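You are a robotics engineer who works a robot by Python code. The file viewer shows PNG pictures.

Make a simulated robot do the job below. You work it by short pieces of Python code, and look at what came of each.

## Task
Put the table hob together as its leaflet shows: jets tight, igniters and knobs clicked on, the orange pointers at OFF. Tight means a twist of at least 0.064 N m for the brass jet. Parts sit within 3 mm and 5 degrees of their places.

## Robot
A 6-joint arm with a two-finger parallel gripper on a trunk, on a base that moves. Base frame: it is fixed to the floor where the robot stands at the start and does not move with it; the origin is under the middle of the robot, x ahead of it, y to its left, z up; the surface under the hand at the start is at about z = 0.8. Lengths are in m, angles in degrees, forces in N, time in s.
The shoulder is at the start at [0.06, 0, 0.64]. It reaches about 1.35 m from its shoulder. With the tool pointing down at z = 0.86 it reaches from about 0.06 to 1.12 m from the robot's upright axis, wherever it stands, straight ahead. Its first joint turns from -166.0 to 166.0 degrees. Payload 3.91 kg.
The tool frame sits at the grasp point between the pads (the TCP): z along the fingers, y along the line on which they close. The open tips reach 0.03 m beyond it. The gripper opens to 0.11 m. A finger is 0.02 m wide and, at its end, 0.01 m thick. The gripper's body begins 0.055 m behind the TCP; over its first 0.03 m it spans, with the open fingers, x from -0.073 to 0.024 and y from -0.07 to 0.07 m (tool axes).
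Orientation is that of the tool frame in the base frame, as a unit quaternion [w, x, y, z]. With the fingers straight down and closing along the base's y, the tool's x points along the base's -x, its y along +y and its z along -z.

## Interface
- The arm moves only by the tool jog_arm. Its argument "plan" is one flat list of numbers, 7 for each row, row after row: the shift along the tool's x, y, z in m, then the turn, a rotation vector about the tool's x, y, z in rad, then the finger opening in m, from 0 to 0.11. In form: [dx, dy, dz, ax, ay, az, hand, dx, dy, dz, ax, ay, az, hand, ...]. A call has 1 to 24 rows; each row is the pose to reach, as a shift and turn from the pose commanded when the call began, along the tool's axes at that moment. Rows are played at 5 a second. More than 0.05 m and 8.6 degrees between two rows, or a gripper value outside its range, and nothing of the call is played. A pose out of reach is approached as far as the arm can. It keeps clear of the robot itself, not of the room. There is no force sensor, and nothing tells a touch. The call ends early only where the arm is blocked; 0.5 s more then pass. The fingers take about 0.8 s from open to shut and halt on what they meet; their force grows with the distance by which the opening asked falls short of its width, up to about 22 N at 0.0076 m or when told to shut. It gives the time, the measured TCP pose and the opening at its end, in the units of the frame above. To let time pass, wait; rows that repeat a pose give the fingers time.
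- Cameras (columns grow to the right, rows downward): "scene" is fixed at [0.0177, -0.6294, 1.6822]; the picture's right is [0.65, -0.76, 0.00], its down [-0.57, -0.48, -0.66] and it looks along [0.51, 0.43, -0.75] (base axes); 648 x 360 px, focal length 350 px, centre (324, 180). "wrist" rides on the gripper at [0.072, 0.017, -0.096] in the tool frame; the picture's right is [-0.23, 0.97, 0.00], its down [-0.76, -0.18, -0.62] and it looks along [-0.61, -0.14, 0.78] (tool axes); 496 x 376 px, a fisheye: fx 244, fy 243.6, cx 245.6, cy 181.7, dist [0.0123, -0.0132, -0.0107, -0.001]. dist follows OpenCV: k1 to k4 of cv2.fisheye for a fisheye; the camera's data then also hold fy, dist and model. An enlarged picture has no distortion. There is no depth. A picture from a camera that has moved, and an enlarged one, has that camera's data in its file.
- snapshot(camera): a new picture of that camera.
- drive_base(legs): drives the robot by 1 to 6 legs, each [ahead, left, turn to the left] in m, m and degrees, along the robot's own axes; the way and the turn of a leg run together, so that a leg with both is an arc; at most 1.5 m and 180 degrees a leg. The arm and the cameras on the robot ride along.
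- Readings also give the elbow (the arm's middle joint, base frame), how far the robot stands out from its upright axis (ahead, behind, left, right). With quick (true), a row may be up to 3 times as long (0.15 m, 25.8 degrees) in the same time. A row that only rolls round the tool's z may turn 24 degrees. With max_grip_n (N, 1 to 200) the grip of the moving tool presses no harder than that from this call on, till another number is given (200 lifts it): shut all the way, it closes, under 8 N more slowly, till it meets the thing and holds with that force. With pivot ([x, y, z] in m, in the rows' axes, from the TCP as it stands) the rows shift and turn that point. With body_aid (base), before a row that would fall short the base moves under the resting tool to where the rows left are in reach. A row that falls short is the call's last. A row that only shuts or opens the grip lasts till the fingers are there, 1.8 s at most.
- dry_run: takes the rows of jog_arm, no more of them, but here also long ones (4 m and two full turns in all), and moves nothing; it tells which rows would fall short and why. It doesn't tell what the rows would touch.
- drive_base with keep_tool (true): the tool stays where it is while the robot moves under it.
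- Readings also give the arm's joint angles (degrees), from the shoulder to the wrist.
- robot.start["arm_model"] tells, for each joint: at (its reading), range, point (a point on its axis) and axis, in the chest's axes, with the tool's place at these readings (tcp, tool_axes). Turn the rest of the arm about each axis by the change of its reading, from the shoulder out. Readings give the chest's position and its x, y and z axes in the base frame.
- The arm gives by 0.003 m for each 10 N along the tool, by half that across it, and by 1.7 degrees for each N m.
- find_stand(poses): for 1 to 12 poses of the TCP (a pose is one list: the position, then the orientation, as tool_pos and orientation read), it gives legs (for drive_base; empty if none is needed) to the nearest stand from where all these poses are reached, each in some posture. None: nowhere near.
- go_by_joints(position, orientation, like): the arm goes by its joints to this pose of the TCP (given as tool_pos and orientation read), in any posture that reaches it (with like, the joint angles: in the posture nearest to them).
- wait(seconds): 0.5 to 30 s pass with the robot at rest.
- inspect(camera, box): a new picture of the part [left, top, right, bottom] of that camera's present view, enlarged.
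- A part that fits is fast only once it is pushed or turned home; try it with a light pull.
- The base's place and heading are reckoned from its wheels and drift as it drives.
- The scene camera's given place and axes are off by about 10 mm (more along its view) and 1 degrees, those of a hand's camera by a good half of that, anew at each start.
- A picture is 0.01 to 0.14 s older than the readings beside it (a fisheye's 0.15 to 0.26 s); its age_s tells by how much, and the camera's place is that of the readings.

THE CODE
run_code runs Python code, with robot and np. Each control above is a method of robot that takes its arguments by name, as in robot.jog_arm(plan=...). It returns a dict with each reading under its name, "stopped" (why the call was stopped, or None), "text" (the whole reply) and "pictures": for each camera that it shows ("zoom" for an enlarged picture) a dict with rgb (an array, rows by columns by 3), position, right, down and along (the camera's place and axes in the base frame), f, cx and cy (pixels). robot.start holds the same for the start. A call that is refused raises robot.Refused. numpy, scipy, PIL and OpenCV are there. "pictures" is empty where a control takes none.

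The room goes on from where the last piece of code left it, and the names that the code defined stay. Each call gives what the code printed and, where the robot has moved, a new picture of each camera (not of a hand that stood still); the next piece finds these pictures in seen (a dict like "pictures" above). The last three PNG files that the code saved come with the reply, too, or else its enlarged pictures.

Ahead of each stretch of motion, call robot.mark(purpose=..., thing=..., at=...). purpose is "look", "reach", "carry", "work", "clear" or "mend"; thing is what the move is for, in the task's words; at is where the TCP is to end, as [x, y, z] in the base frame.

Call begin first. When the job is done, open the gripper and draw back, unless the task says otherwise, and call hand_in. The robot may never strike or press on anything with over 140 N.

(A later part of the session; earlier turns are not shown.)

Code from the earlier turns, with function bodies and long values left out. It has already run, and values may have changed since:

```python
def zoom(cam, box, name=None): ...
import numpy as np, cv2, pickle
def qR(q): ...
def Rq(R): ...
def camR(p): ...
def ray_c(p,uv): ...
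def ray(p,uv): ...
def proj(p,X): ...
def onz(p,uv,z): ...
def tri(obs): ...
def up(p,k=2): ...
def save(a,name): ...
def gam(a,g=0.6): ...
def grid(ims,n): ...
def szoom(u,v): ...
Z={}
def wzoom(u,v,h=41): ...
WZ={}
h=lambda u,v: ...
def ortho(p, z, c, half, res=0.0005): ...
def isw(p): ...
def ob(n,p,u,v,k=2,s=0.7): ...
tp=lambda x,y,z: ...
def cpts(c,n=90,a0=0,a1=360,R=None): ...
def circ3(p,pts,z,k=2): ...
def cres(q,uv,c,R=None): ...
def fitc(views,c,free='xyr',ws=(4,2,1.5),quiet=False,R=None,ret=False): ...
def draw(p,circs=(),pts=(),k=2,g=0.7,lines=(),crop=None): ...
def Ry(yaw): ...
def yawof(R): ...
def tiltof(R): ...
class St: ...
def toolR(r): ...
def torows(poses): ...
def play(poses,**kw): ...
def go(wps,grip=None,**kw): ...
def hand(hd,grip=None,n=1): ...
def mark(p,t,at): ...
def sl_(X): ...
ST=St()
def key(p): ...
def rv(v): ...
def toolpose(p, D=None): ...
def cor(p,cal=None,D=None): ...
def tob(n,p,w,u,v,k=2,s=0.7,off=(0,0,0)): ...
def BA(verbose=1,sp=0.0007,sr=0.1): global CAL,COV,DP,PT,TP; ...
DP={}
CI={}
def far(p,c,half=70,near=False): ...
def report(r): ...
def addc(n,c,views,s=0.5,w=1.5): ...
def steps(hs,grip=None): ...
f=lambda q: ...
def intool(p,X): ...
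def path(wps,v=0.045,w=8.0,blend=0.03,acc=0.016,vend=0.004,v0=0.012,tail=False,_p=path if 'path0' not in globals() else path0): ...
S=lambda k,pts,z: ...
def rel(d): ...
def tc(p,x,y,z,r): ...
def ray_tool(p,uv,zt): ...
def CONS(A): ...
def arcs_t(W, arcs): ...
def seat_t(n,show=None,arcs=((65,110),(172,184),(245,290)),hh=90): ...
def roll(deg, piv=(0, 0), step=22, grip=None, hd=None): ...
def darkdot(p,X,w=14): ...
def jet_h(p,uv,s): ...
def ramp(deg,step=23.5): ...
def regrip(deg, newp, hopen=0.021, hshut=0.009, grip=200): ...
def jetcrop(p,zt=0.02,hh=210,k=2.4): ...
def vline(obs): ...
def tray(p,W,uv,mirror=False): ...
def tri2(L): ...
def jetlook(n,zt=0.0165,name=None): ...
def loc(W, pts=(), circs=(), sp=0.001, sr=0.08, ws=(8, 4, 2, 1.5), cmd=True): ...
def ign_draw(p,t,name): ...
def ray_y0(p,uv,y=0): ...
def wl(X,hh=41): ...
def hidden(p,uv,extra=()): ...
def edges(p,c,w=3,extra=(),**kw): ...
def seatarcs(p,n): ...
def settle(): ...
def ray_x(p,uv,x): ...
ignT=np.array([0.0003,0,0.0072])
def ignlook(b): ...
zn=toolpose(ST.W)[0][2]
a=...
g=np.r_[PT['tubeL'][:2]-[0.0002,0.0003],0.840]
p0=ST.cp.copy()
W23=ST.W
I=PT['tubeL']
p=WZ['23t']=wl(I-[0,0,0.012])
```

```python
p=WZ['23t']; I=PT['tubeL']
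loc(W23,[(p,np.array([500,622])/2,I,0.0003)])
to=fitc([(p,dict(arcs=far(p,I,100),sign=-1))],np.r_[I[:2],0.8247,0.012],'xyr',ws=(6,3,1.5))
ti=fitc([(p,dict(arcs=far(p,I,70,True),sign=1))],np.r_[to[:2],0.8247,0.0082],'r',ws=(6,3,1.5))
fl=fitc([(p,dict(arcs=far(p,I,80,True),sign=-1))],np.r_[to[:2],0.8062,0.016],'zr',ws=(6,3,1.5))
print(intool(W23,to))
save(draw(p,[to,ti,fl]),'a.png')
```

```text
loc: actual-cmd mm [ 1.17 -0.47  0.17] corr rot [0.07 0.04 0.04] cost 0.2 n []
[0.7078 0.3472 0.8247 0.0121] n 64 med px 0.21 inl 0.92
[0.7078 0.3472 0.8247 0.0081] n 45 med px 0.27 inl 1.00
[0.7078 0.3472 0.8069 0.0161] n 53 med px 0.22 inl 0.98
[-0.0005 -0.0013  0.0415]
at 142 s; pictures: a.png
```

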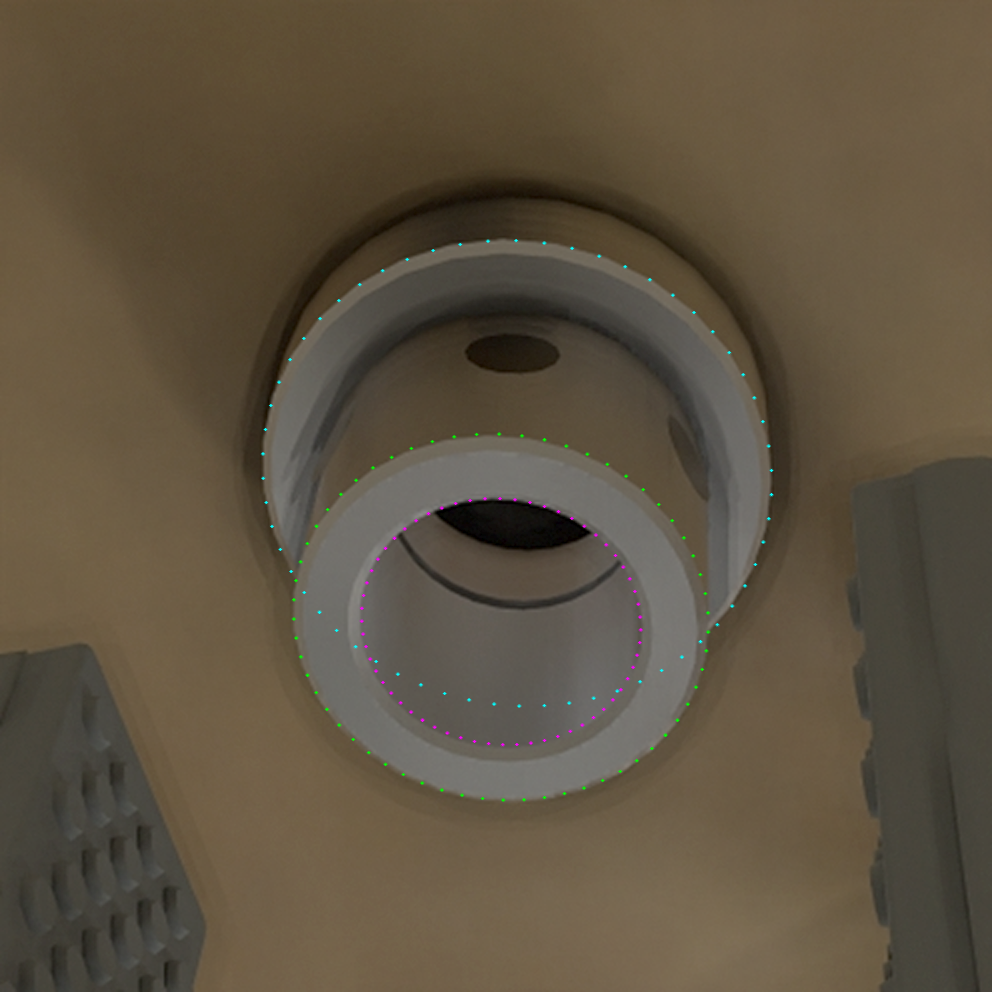

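```python
t=intool(W23,to); g=rel([t[0],t[1],0]); g[2]=0.841
go([(g+[0,0,0.017],),(g,)],v=0.014,v0=0.006,vend=0.003,blend=0.004)
steps([0.027,0.020])
Y=-160
tg=np.r_[PT['studL'][:2]+[0.0002,0],0.928]
mark('carry','mixing tube',tg-[0,0,0.0195])
p0=ST.cp.copy()
go([(p0+[0,0,0.118],),(tg+[0,0,0.032],Y),(tg,Y)],v=0.046,acc=0.014,v0=0.006); settle()
W=ST.W; DP[key(W)]=np.zeros(6)
s=wl(CI['seatL'][:3],90); p=wl(tc(W,0,0,0.028,0)[:3])
HELD=[([-0.017,-0.017,0.014],[0.017,0.017,0.042])]
loc(W,[],[(s,CI['seatL'],dict(seatarcs(s,'seatL'),extra=HELD))],ws=(12,5,2,1.5),sp=0.002)
c=tc(p,0,0,0.0163,0.0121); c=fitc([(p,dict(arcs=far(p,c,75,True)))],np.r_[c[:3],0.0081],'xy',ws=(10,5,2,1.5))
print('jet in tool',intool(W,PT['jetL']),'tube',intool(W,c))
t=intool(W,c)
save(draw(p,[c,tc(p,*t,0.0121),tc(p,*(t+[0,0,0.0178]),0.0161)],[PT['jetL'],np.r_[PT['pinL'][:2],0.8975]]),'a.png'); save(draw(s,[CI['seatL'],CI['trL']],[np.r_[PT['pinL'][:2],0.8975]]),'b.png')
```

```text
t 142.6 cam-pos [0.7079 0.3482 0.8398] -cmd [ 1.3  0.5 -1.2] read-cmd [ 0.7  1.2 -0.4] yaw -135.08 rot err [-0.14 -0.04 -0.08] w 0.0402 j7 163.6 stopped None
t 143.7 cam-pos [0.7076 0.3481 0.841 ] -cmd [1.  0.4 0. ] read-cmd [-0.1  1.   0.3] yaw -135.15 rot err [-0.26  0.06 -0.15] w 0.0236 j7 163.7 stopped None
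t 147.7 cam-pos [0.5037 0.0093 0.9288] -cmd [ 0.3 -0.3  0.8] read-cmd [-1.1 -0.2  0.7] yaw -160.07 rot err [-0.05  0.02 -0.07] w 0.0234 j7 161.4 stopped None
t 148.2 cam-pos [0.5037 0.0095 0.9288] -cmd [ 0.3 -0.1  0.8] read-cmd [-1.1  0.   0.7] yaw -160.06 rot err [-0.03  0.02 -0.06] w 0.0234 j7 161.4 stopped None
loc: actual-cmd mm [-0.41 -0.2   0.56] corr rot [0.05 0.02 0.01] cost 1.0 n [43]
[0.5032 0.0095 0.9123 0.0081] n 46 med px 0.28 inl 0.89
jet in tool [ 0.0003 -0.0001  0.0449] tube [ 0.0003 -0.0001  0.0163]
at 148 s; pictures: scene, wrist, a.png, b.png
```

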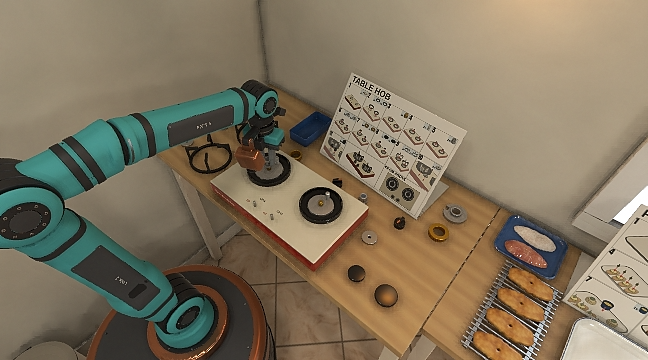

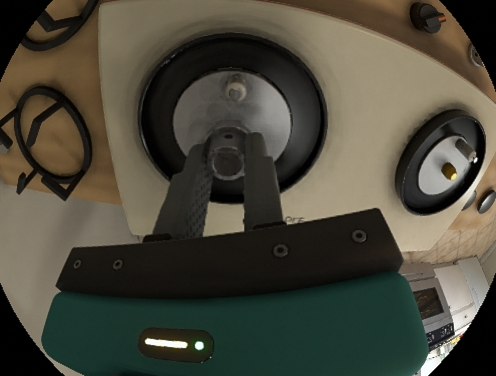

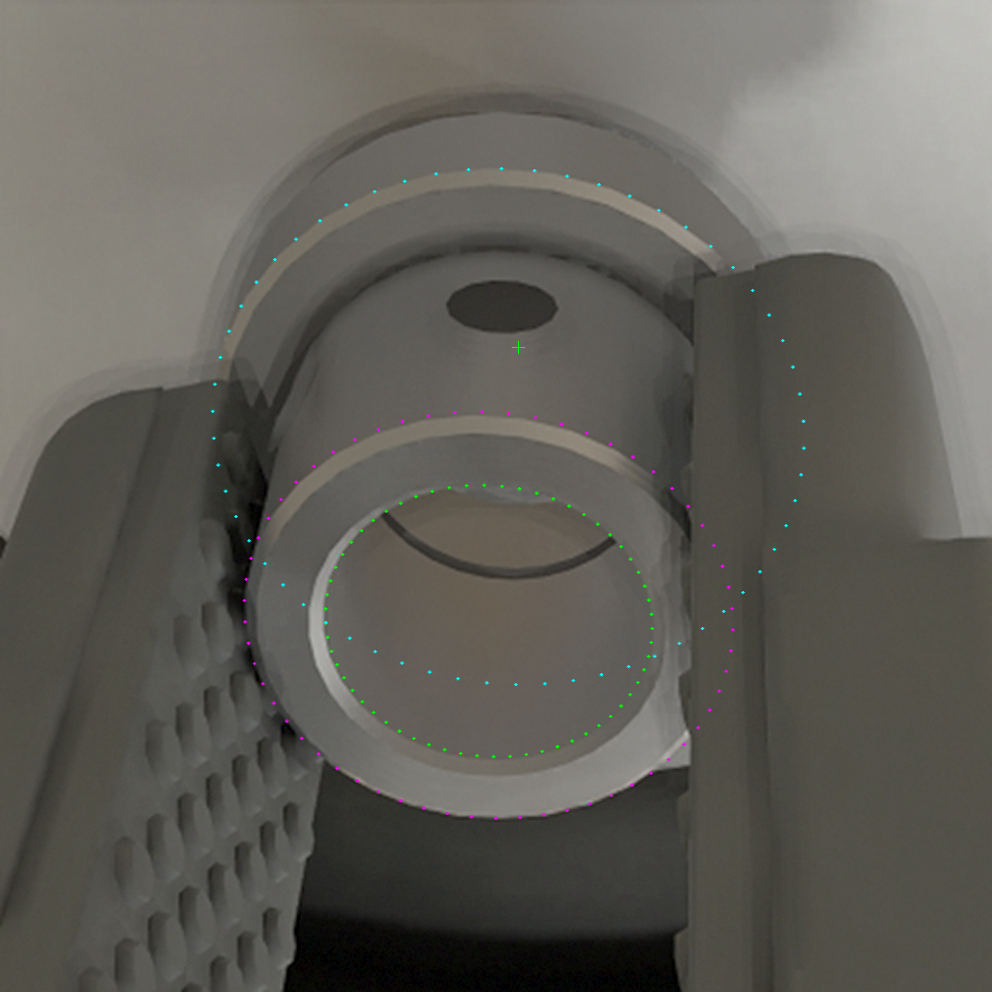

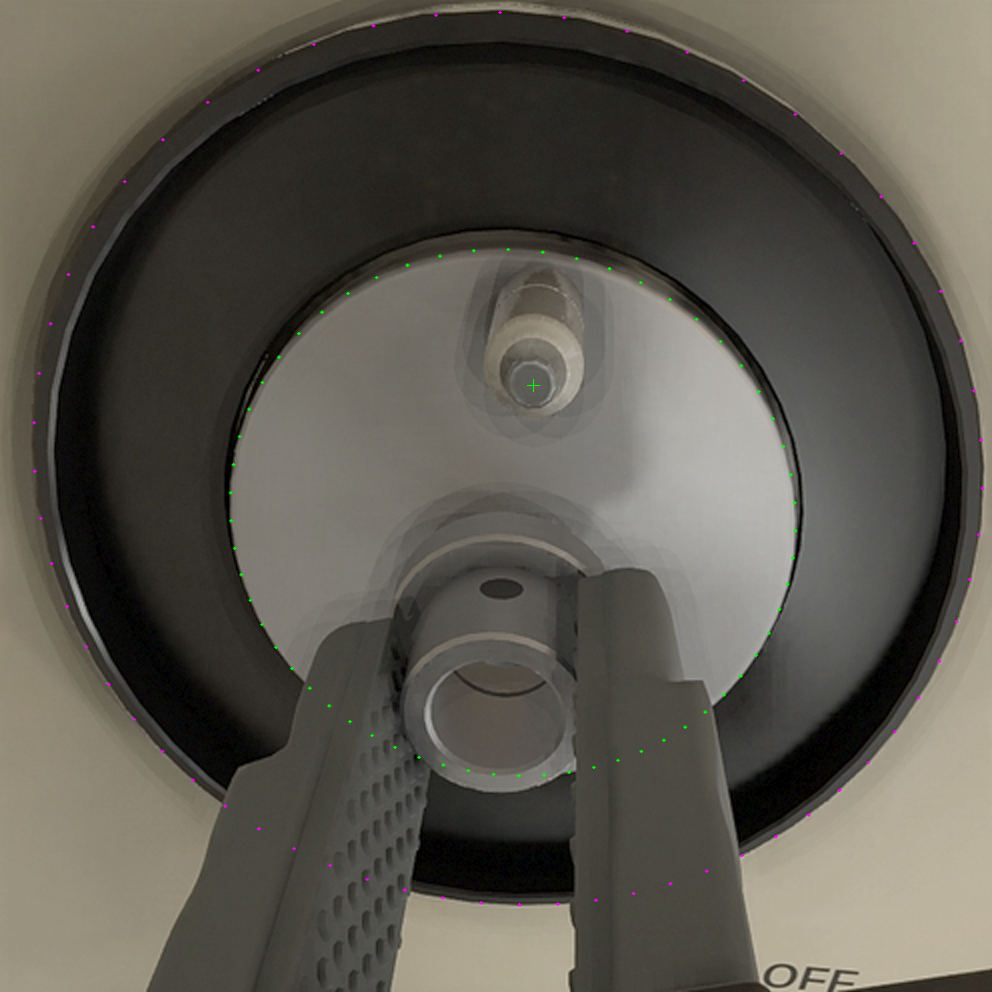

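```python
g=rel([0,0,0.0198+0.001])
go([(g,)],v=0.006,v0=0.004,vend=0.001,tail=True)
def seatloc(b,held=(),hh=92,name=None,pts=()):
    W=ST.W; DP[key(W)]=np.zeros(6); n='seat'+b; s=wl(CI[n][:3],hh)
    loc(W,[],[(s,CI[n],dict(seatarcs(s,n),extra=held))],ws=(12,5,2,1.5),sp=0.002)
    print('seat top in tool',intool(W,np.r_[CI[n][:2],0.8675]))
    if name: save(draw(s,[CI[n]],[np.r_[PT['pin'+b][:2],0.8975]]+list(pts)),name)
    return s
s=seatloc('L',HELD,name='a.png')
```

```text
t 149.4 cam-pos [0.5041 0.0107 0.9084] -cmd [0.7 1.1 1.2] read-cmd [-0.6  2.1  0.3] yaw -160.13 rot err [ 0.07  0.08 -0.13] w 0.0235 j7 161.5 stopped None
loc: actual-cmd mm [0.3  0.27 2.52] corr rot [-0.   -0.01  0.04] cost 1.5 n [46]
seat top in tool [-0.0005  0.0002  0.0422]
at 149 s; pictures: scene, wrist, a.png
```

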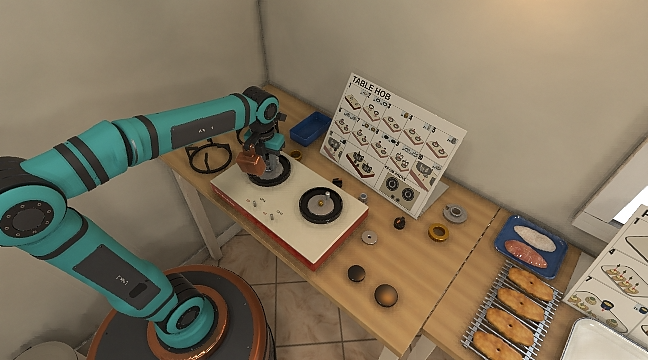

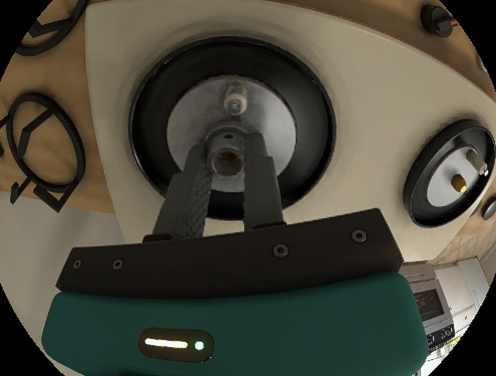

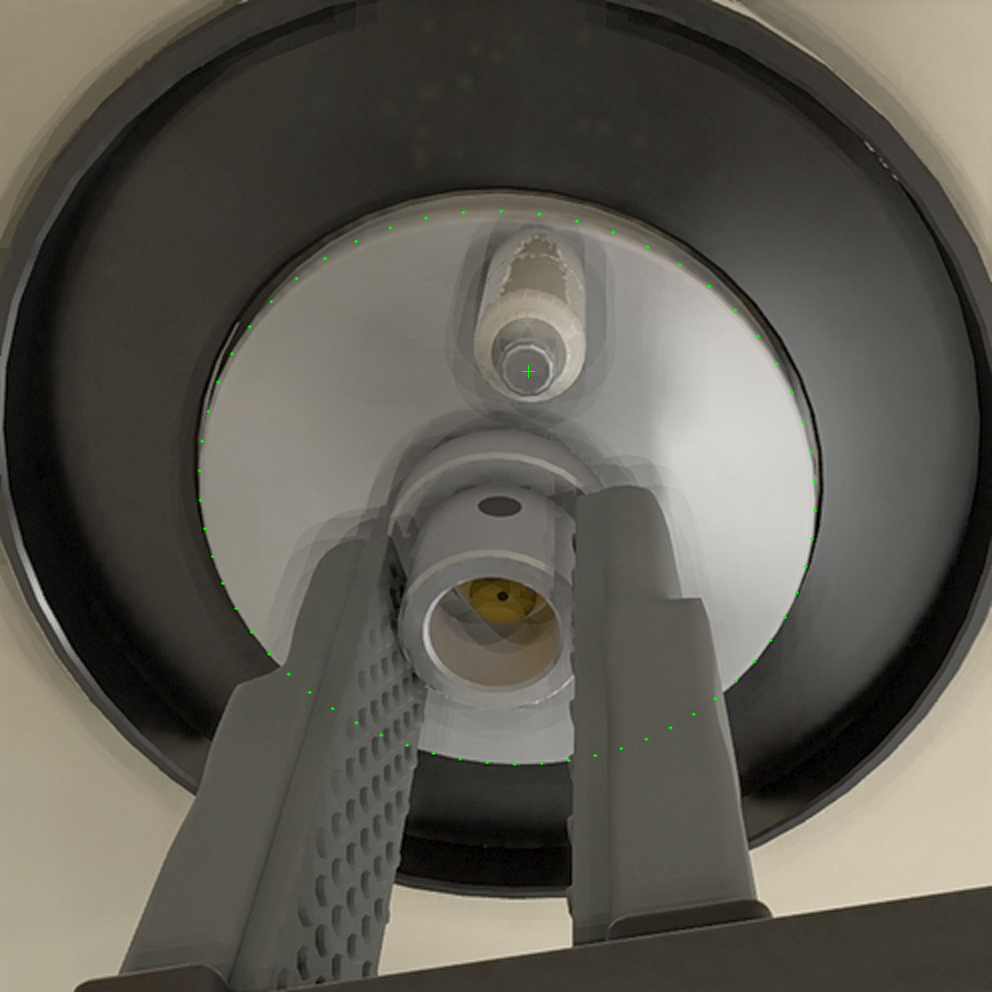

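```python
mark('clear','mixing tube',ST.cp+[0,0,0.045])
hand(0.036)
g=np.r_[PT['tubeR'][:2]-[0.0004,0.0003],0.841]
mark('reach','second mixing tube',g)
p0=ST.cp.copy()
go([(p0+[0,0,0.048],),(g+[0,0,0.108],-165,0.040),(g+[0,0,0.025],-165)],blend=0.03,tail=True)
W=ST.W; I=PT['tubeR']
p=wl(I-[0,0,0.012])
c=np.r_[I[:2],0.8247,0.0121]
loc(W,[],[(p,c,dict(arcs=far(p,I,100),sign=-1)),(p,np.r_[I[:2],0.8069,0.0161],dict(arcs=far(p,I,70,True),sign=-1))],ws=(16,8,3,1.5))
t=intool(W,c); print(t)
save(draw(p,[c,np.r_[I[:2],0.8069,0.0161]],[I]),'a.png')
Z['L24']=szoom(269,170); S=PT['studL']
save(draw(Z['L24'],[np.r_[S[:2],0.8675+0.0247,0.0121],np.r_[S[:2],0.868,0.0161]],k=6,crop=(PT['jetL']+[0.01,0,0],330)),'b.png')
```

```text
t 150.0 cam-pos [0.5025 0.0109 0.9071] -cmd [-0.9  1.3 -0.1] read-cmd [-2.1  0.9  0. ] yaw -160.19 rot err [ 0.09  0.16 -0.19] w 0.0365 j7 161.5 stopped None
t 153.4 cam-pos [ 0.6399 -0.2688  0.8645] -cmd [ 0.2  0.6 -1.5] read-cmd [-2.4 -0.  -0.6] yaw -164.98 rot err [ 0.07 -0.2   0.02] w 0.0406 j7 139.9 stopped None
loc: actual-cmd mm [-0.59 -0.94  1.16] corr rot [-0.02  0.13 -0.04] cost 3.6 n [56, 45]
[ 0.0012 -0.0009  0.0425]
at 153 s; pictures: scene, wrist, a.png, b.png
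```

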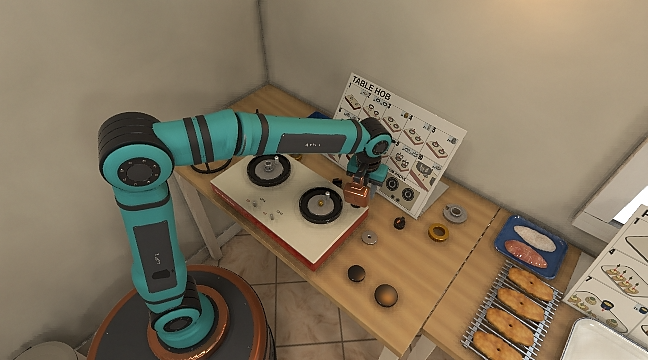

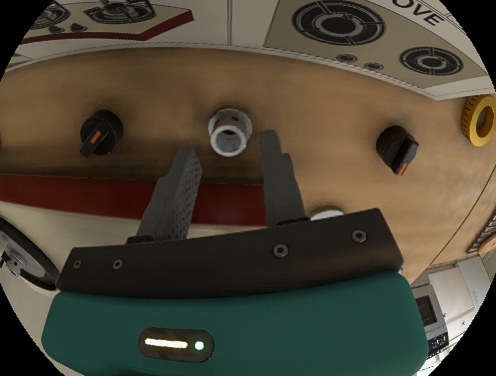

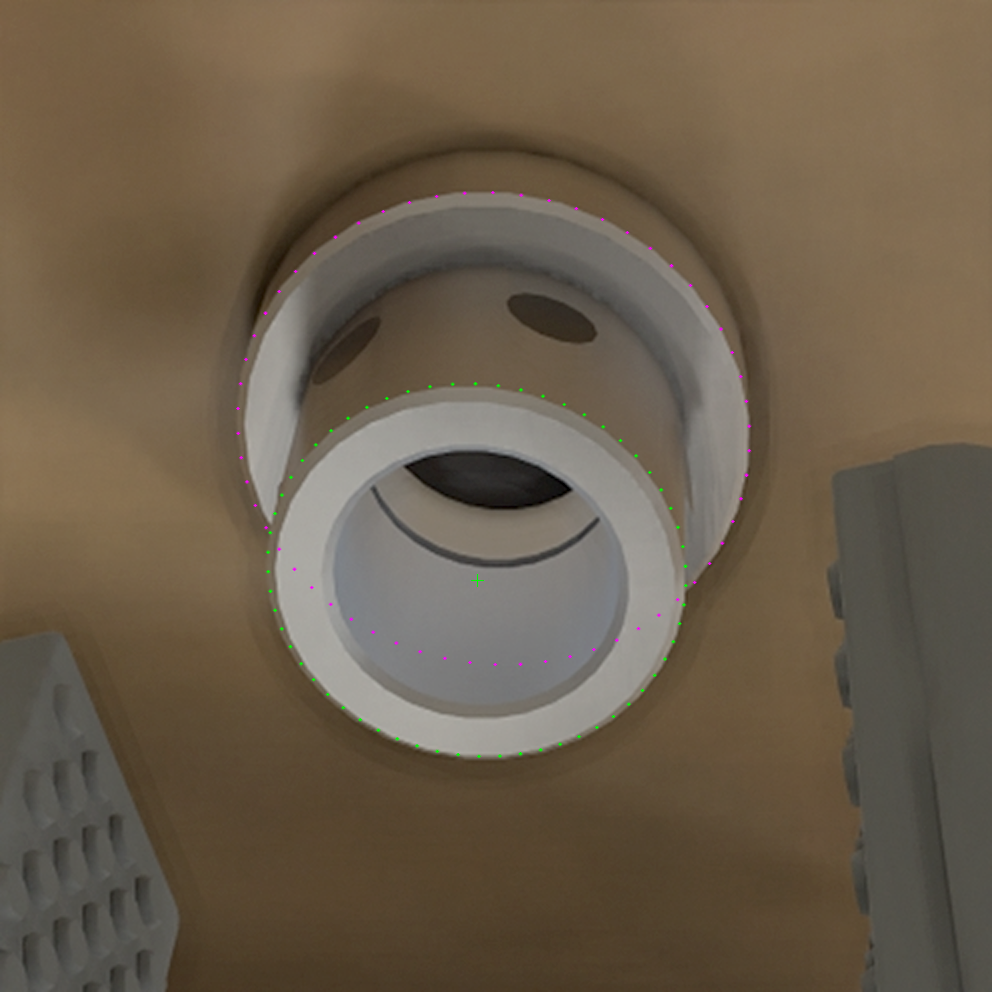

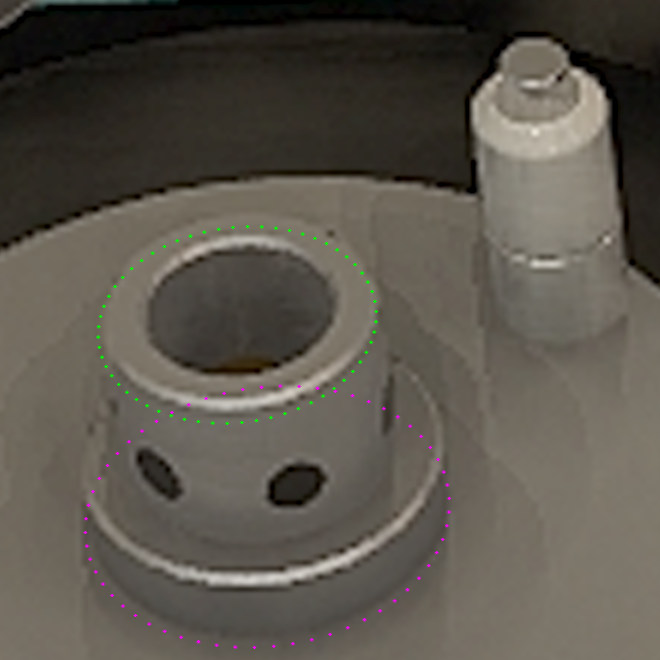

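```python
WZ['24kB']=wl(PT['knobB']-[0,0,0.01]); WZ['24kA']=wl(PT['knobA']-[0,0,0.01]); WZ['24lf']=wzoom(360,45,45); W24=W
g=rel([t[0]-0.0003,t[1],0]); g[2]=0.8412
go([(g+[0,0,0.016],),(g,)],v=0.014,v0=0.006,vend=0.003,blend=0.004)
steps([0.027,0.020])
Y=-165
tg=np.r_[PT['studR'][:2]+[0.0,-0.0002],0.928]
mark('carry','second mixing tube',tg-[0,0,0.0195])
p0=ST.cp.copy()
go([(p0+[0,0,0.116],),(tg+[0,0,0.029],Y),(tg,Y)],v=0.04,acc=0.014,v0=0.006,blend=0.025); settle()
s=seatloc('R',HELD,85,'b.png'); W=ST.W; p=wl(tc(W,0,0,0.028,0)[:3])
c=tc(p,0,0,0.0163,0.0121); c=fitc([(p,dict(arcs=far(p,c,75,True)))],np.r_[c[:3],0.0081],'xy',ws=(10,5,2,1.5))
t=intool(W,c); print('jet in tool',intool(W,PT['jetR']),'tube',t)
save(draw(p,[c,tc(p,*t,0.0121),tc(p,*(t+[0,0,0.0178]),0.0161)],[PT['jetR']]),'a.png'); save(draw(WZ['24lf'])[::-1,::-1],'c.png')
```

```text
t 154.4 cam-pos [ 0.6417 -0.2677  0.8412] -cmd [ 1.5  0.5 -0. ] read-cmd [-1.5 -0.   0.1] yaw -165.00 rot err [-0.   -0.18 -0.  ] w 0.0406 j7 140.1 stopped None
t 155.5 cam-pos [ 0.64   -0.2671  0.8402] -cmd [-0.2  1.2 -1. ] read-cmd [-2.1  2.5 -0.4] yaw -164.96 rot err [ 0.17 -0.05  0.04] w 0.0229 j7 140.1 stopped None
t 158.0 cam-pos [ 0.5011 -0.2103  0.928 ] -cmd [0.2 0.2 0. ] read-cmd [-2.5 -0.2  0.3] yaw -164.92 rot err [0.16 0.02 0.08] w 0.0229 j7 139.3 stopped None
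t 158.5 cam-pos [ 0.5012 -0.2103  0.9281] -cmd [0.3 0.2 0.1] read-cmd [-2.5 -0.2  0.4] yaw -164.92 rot err [0.15 0.02 0.08] w 0.0229 j7 139.3 stopped None
loc: actual-cmd mm [-1.03  0.21  0.37] corr rot [-0.04  0.02 -0.07] cost 1.7 n [36]
seat top in tool [0.001  0.0004 0.0609]
[ 0.4992 -0.2103  0.9121  0.0081] n 43 med px 0.14 inl 0.93
jet in tool [0.001  0.0004 0.0447] tube [-0.0007 -0.0001  0.0163]
at 158 s; pictures: scene, wrist, b.png, a.png, c.png
```

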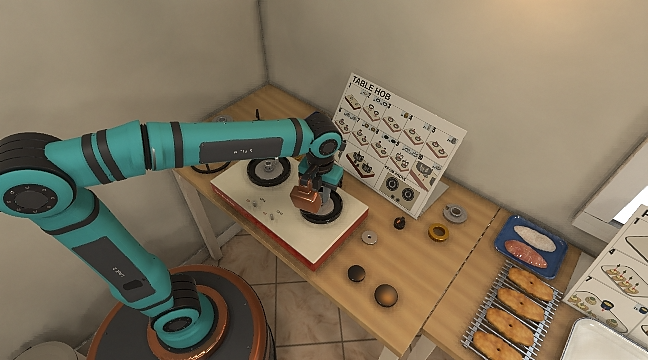

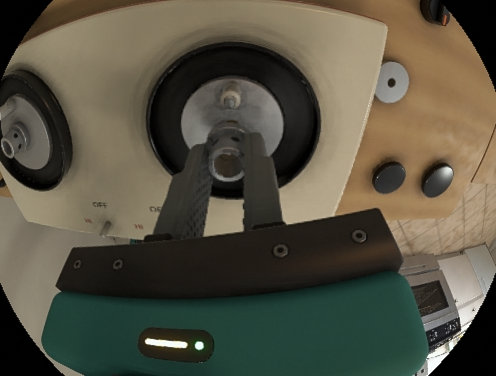

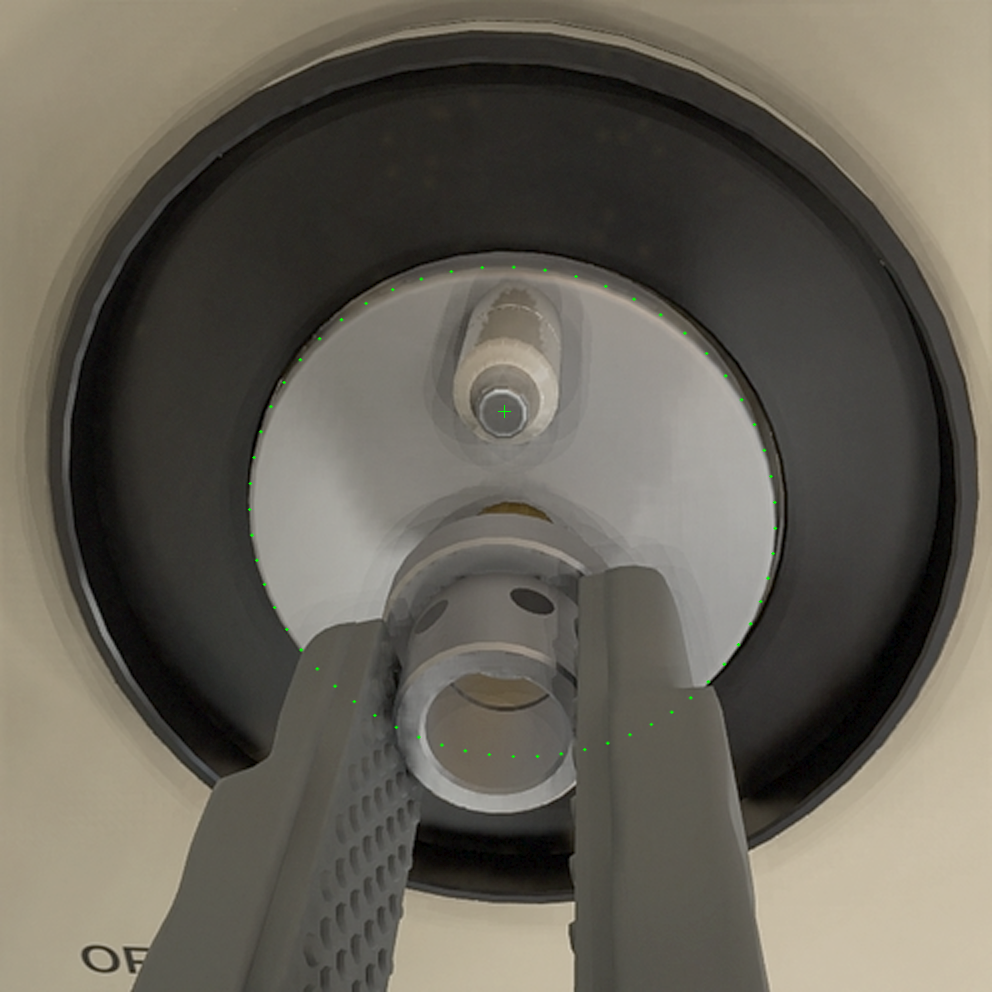

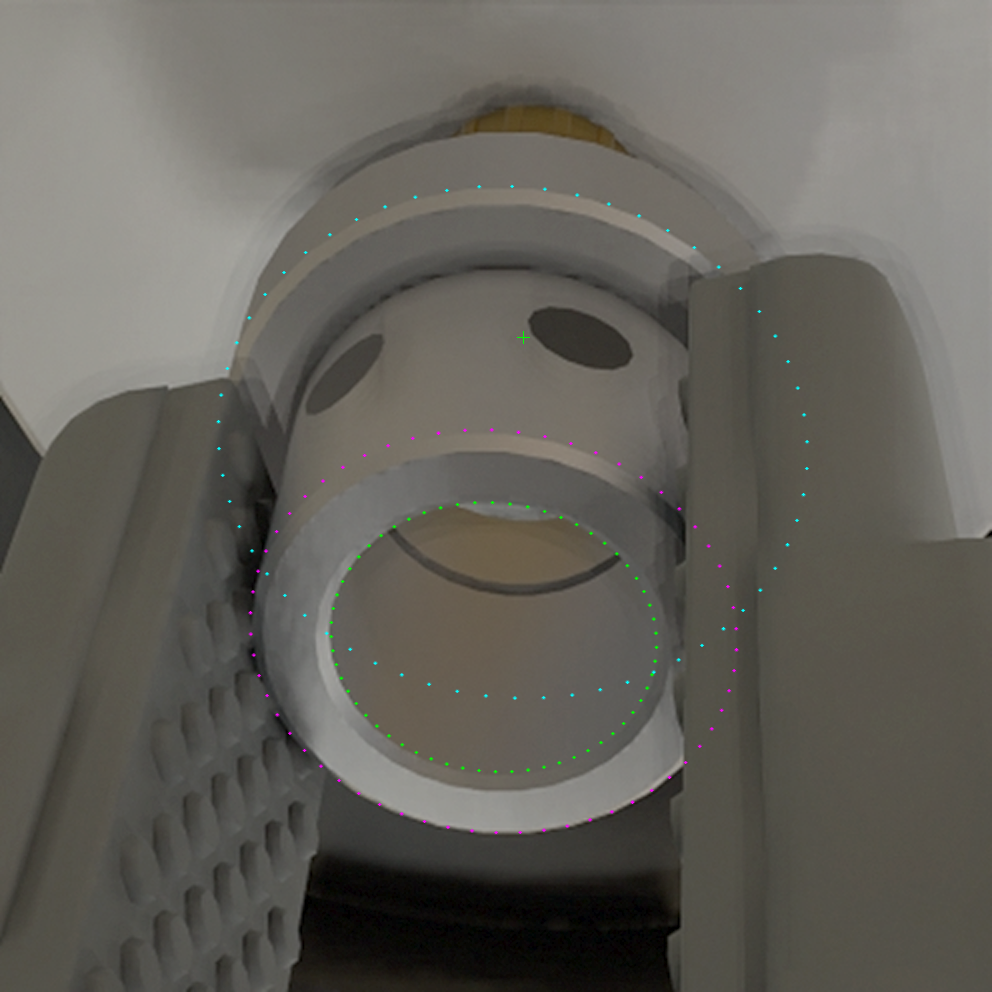

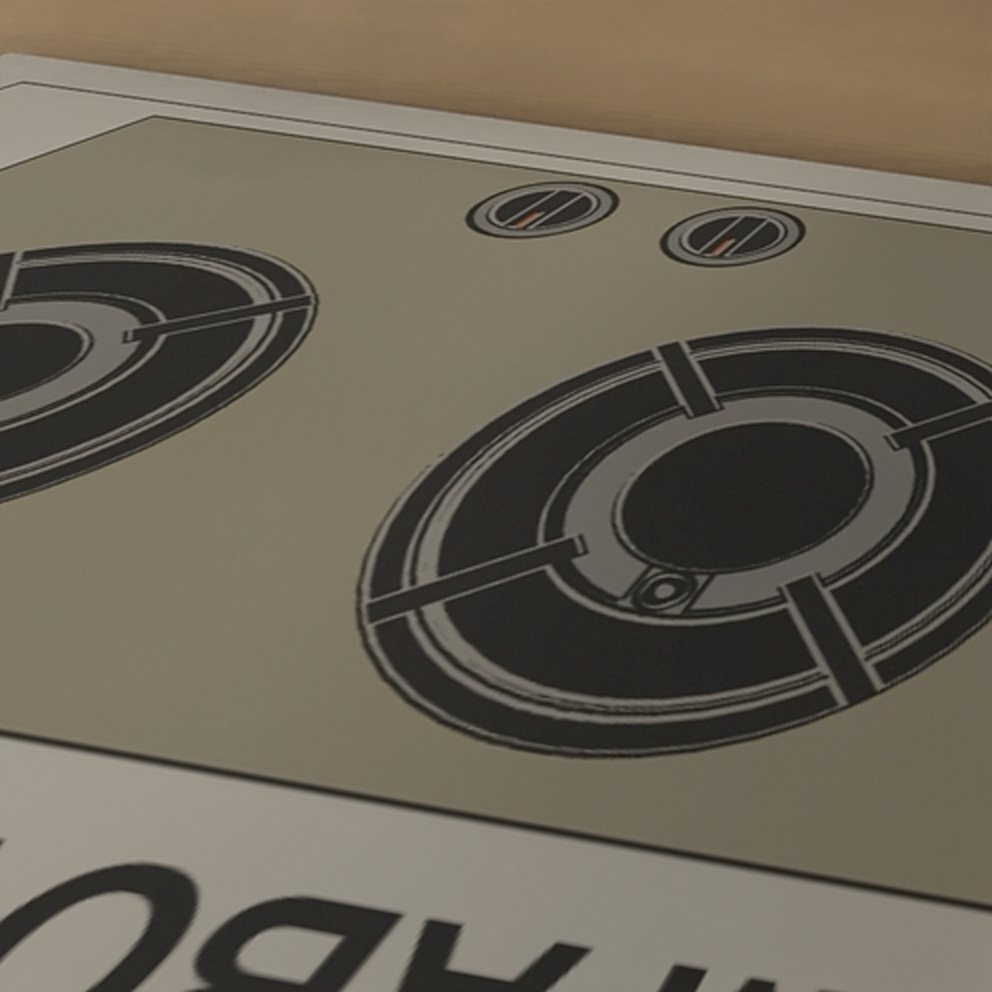

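```python
g=rel([0.0014,0.0005,0.0193+0.0008])
go([(g+[0,0,0.016],),(g,)],v=0.006,v0=0.003,vend=0.001,blend=0.001,tail=True)
s=seatloc('R',HELD,88)
if intool(ST.W,np.r_[CI['seatR'][:2],0.8675])[2]<0.0435:
    mark('clear','second mixing tube',ST.cp+[0,0,0.045]); hand(0.036)
Z['D2']=szoom(450,218)
# large head: scene + wrist
V=[Z['A2'],WZ['23h'],Z['g14']]; WZ['23h']['w']=0.04
c=circ3(Z['A2'],[(600,321),(448,415),(560,482),(710,385)],0.811); 
hLo=fitc([(Z['A2'],dict(arcs=far(Z['A2'],c,85))),(WZ['23h'],dict(arcs=((-10,170),))),(WZ['7h'],dict(arcs=((-180,180),)))],c,'xyzr',ws=(6,3,1.5))
c=circ3(Z['D'],[(990,117),(1156,250),(1050,342),(870,200)],hLo[2]); hRo=fitc([(Z['D2'],dict(arcs=((-90,60),)))],c,'xyr')
save(draw(Z['D2'],[hRo],k=4,crop=(hRo[:3],400)),'a.png'); save(draw(Z['A2'],[hLo],k=4,crop=(hLo[:3],400)),'b.png'); save(np.hstack([draw(WZ['23h'],[hLo],k=1.3),draw(WZ['7h'],[hLo],k=1.3)]),'c.png')
```

```text
t 159.6 cam-pos [ 0.5037 -0.2081  0.9086] -cmd [1.3 2.5 0.7] read-cmd [-1.2  1.1  0. ] yaw -164.95 rot err [0.19 0.   0.05] w 0.0229 j7 139.4 stopped None
loc: actual-cmd mm [0.09 0.52 3.32] corr rot [-0.06  0.02 -0.05] cost 1.9 n [34]
seat top in tool [-0.0015 -0.0001  0.0437]
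[0.5988 0.3802 0.8098 0.0422] n 148 med px 0.13 inl 0.96
[ 0.7805 -0.5191  0.8098  0.0359] n 50 med px 0.07 inl 1.00
at 160 s; pictures: scene, wrist, a.png, b.png, c.png
```

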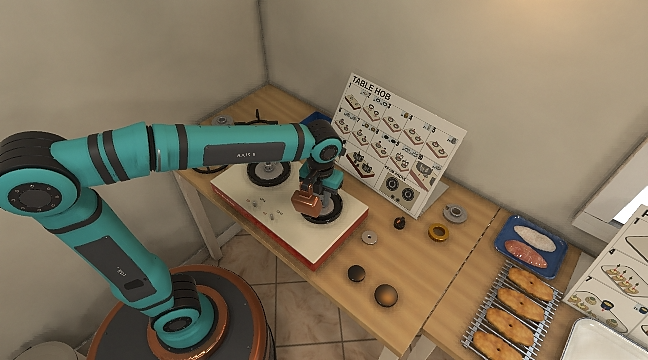

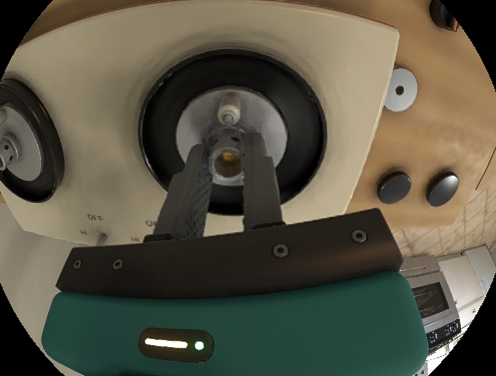

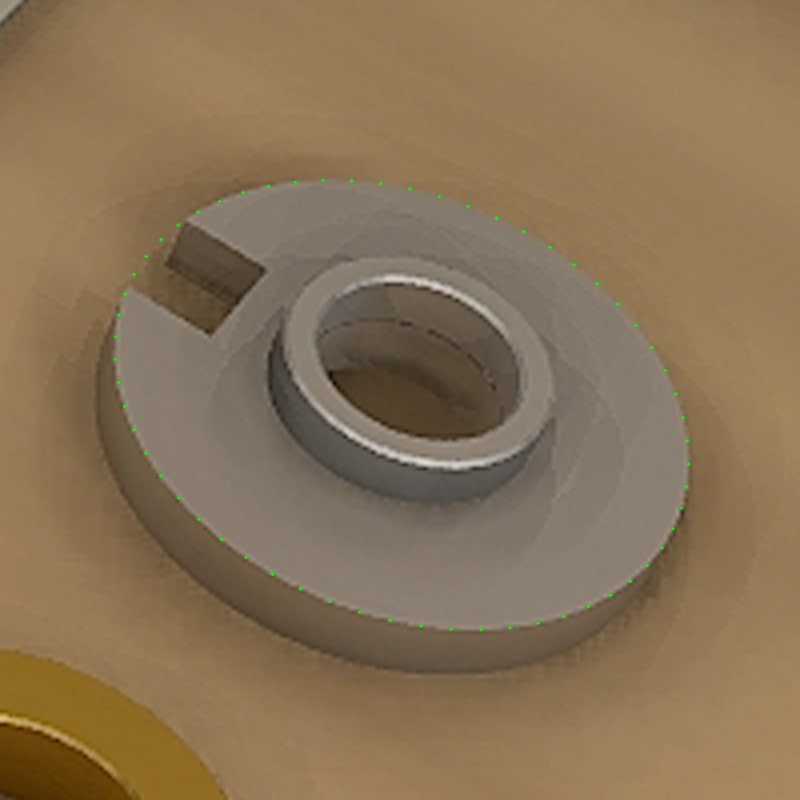

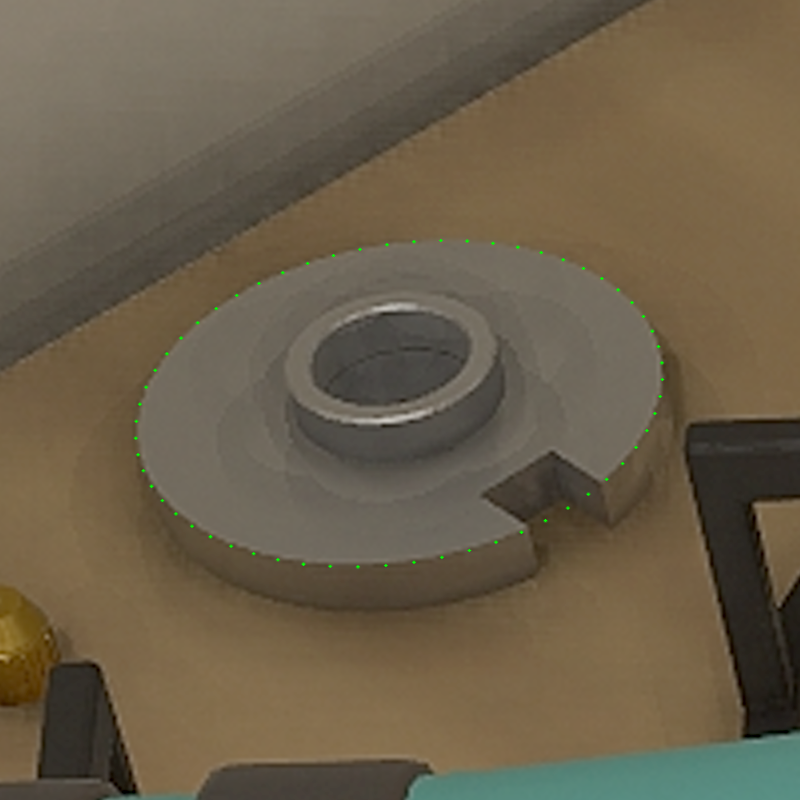

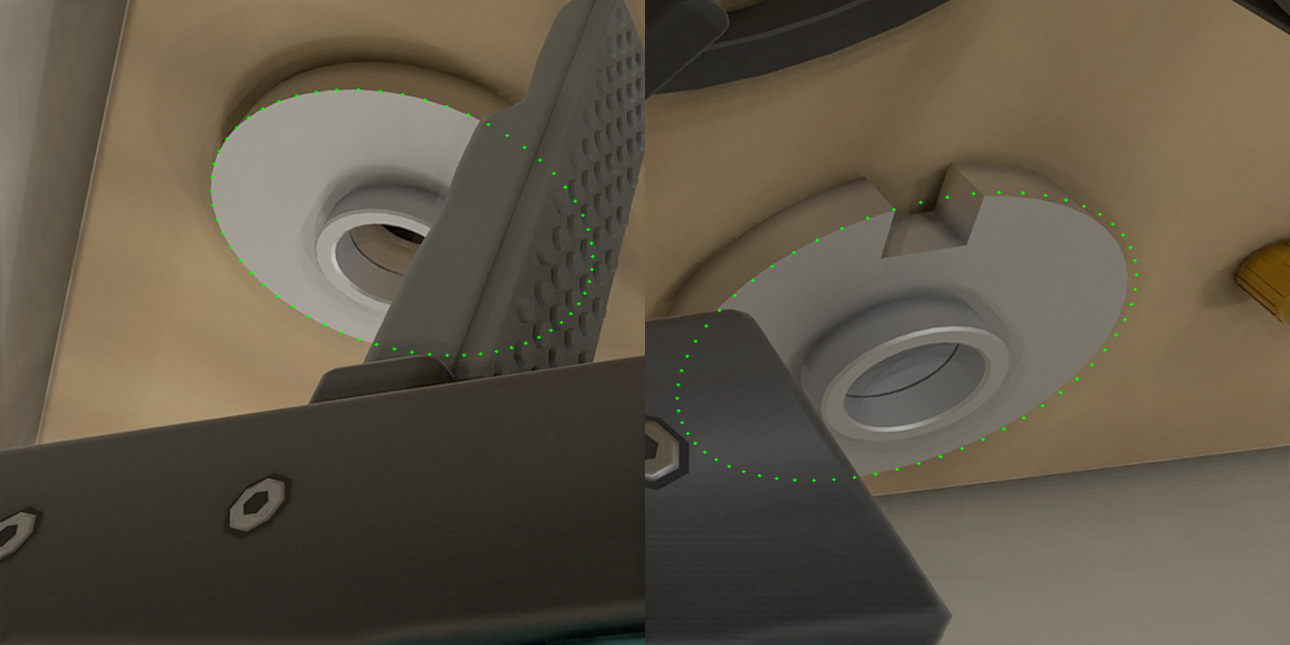

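```python
mark('clear','second mixing tube',ST.cp+[0,0,0.045]); hand(0.036)
s=seatloc('R',HELD,88)
def uncrop(p,X,hh,k,pts):
    q=cor(p); u=(proj(q,X)[0]*k).astype(int); H,Wd=p['rgb'].shape[0]*k,p['rgb'].shape[1]*k
    l=int(np.clip(u[0]-hh,0,max(Wd-2*hh,0))); t=int(np.clip(u[1]-hh,0,max(H-2*hh,0)))
    return (np.array(pts,float)+[l,t])/k
def notch(P,c):
    P=P[:,:2]-c[:2]; a=(P[0]+P[1])/2; b=(P[2]+P[3])/2
    print('az',np.degrees(np.arctan2(*a[::-1])),np.degrees(np.arctan2(*b[::-1])),'r',np.linalg.norm(a),np.linalg.norm(b),'width',np.linalg.norm(P[0]-P[1]),np.linalg.norm(P[2]-P[3]))
notch(onz(cor(Z['D2']),uncrop(Z['D2'],hRo[:3],400,4,[(267,268),(211,333),(188,220),(130,288)]),0.8098),hRo)
notch(onz(cor(Z['A2']),uncrop(Z['A2'],hLo[:3],400,4,[(480,494),(553,450),(527,524),(603,483)]),0.8098),hLo)
c=circ3(Z['D2'],uncrop(Z['D2'],hRo[:3],400,4,[(400,257),(284,340),(450,471),(552,390)]),0.818,k=1); print('hub',c)
hub=fitc([(Z['D2'],dict(arcs=far(Z['D2'],hRo,70,True)))],[hRo[0],hRo[1],0.818,0.0165],'zr')
Z['lf']=zoom('scene',[400,110,508,230]); 
B=PT['lfR']; up_=np.array([0.9967*0.15,-0.081*0.15,0.259])
save(draw(Z['lf'],lines=[[B,B+up_],[B,PT['lfL']]]),'a.png')
Z['R25']=szoom(320,206)
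```

```text
t 160.1 cam-pos [ 0.5039 -0.2078  0.9084] -cmd [1.5 2.7 0.5] read-cmd [-1.   1.4 -0.2] yaw -164.95 rot err [0.21 0.06 0.05] w 0.0358 j7 139.5 stopped None
loc: actual-cmd mm [0.38 0.89 0.55] corr rot [-0.08 -0.01 -0.05] cost 1.0 n [28]
seat top in tool [-0.0019  0.0002  0.0409]
az 86.84499758066859 87.5623014809489 r 0.02334401324657735 0.03484718591002834 width 0.014498835114671283 0.015183348468723505
az -88.95885184364307 -89.35701818716777 r 0.028748112575822254 0.04091115121532632 width 0.014880871558130256 0.014696378590166002
hub [ 0.7803 -0.519   0.818   0.0169]
[ 0.7805 -0.5191  0.8179  0.0168] n 46 med px 0.06 inl 1.00
at 160 s; pictures: scene, wrist, a.png
```

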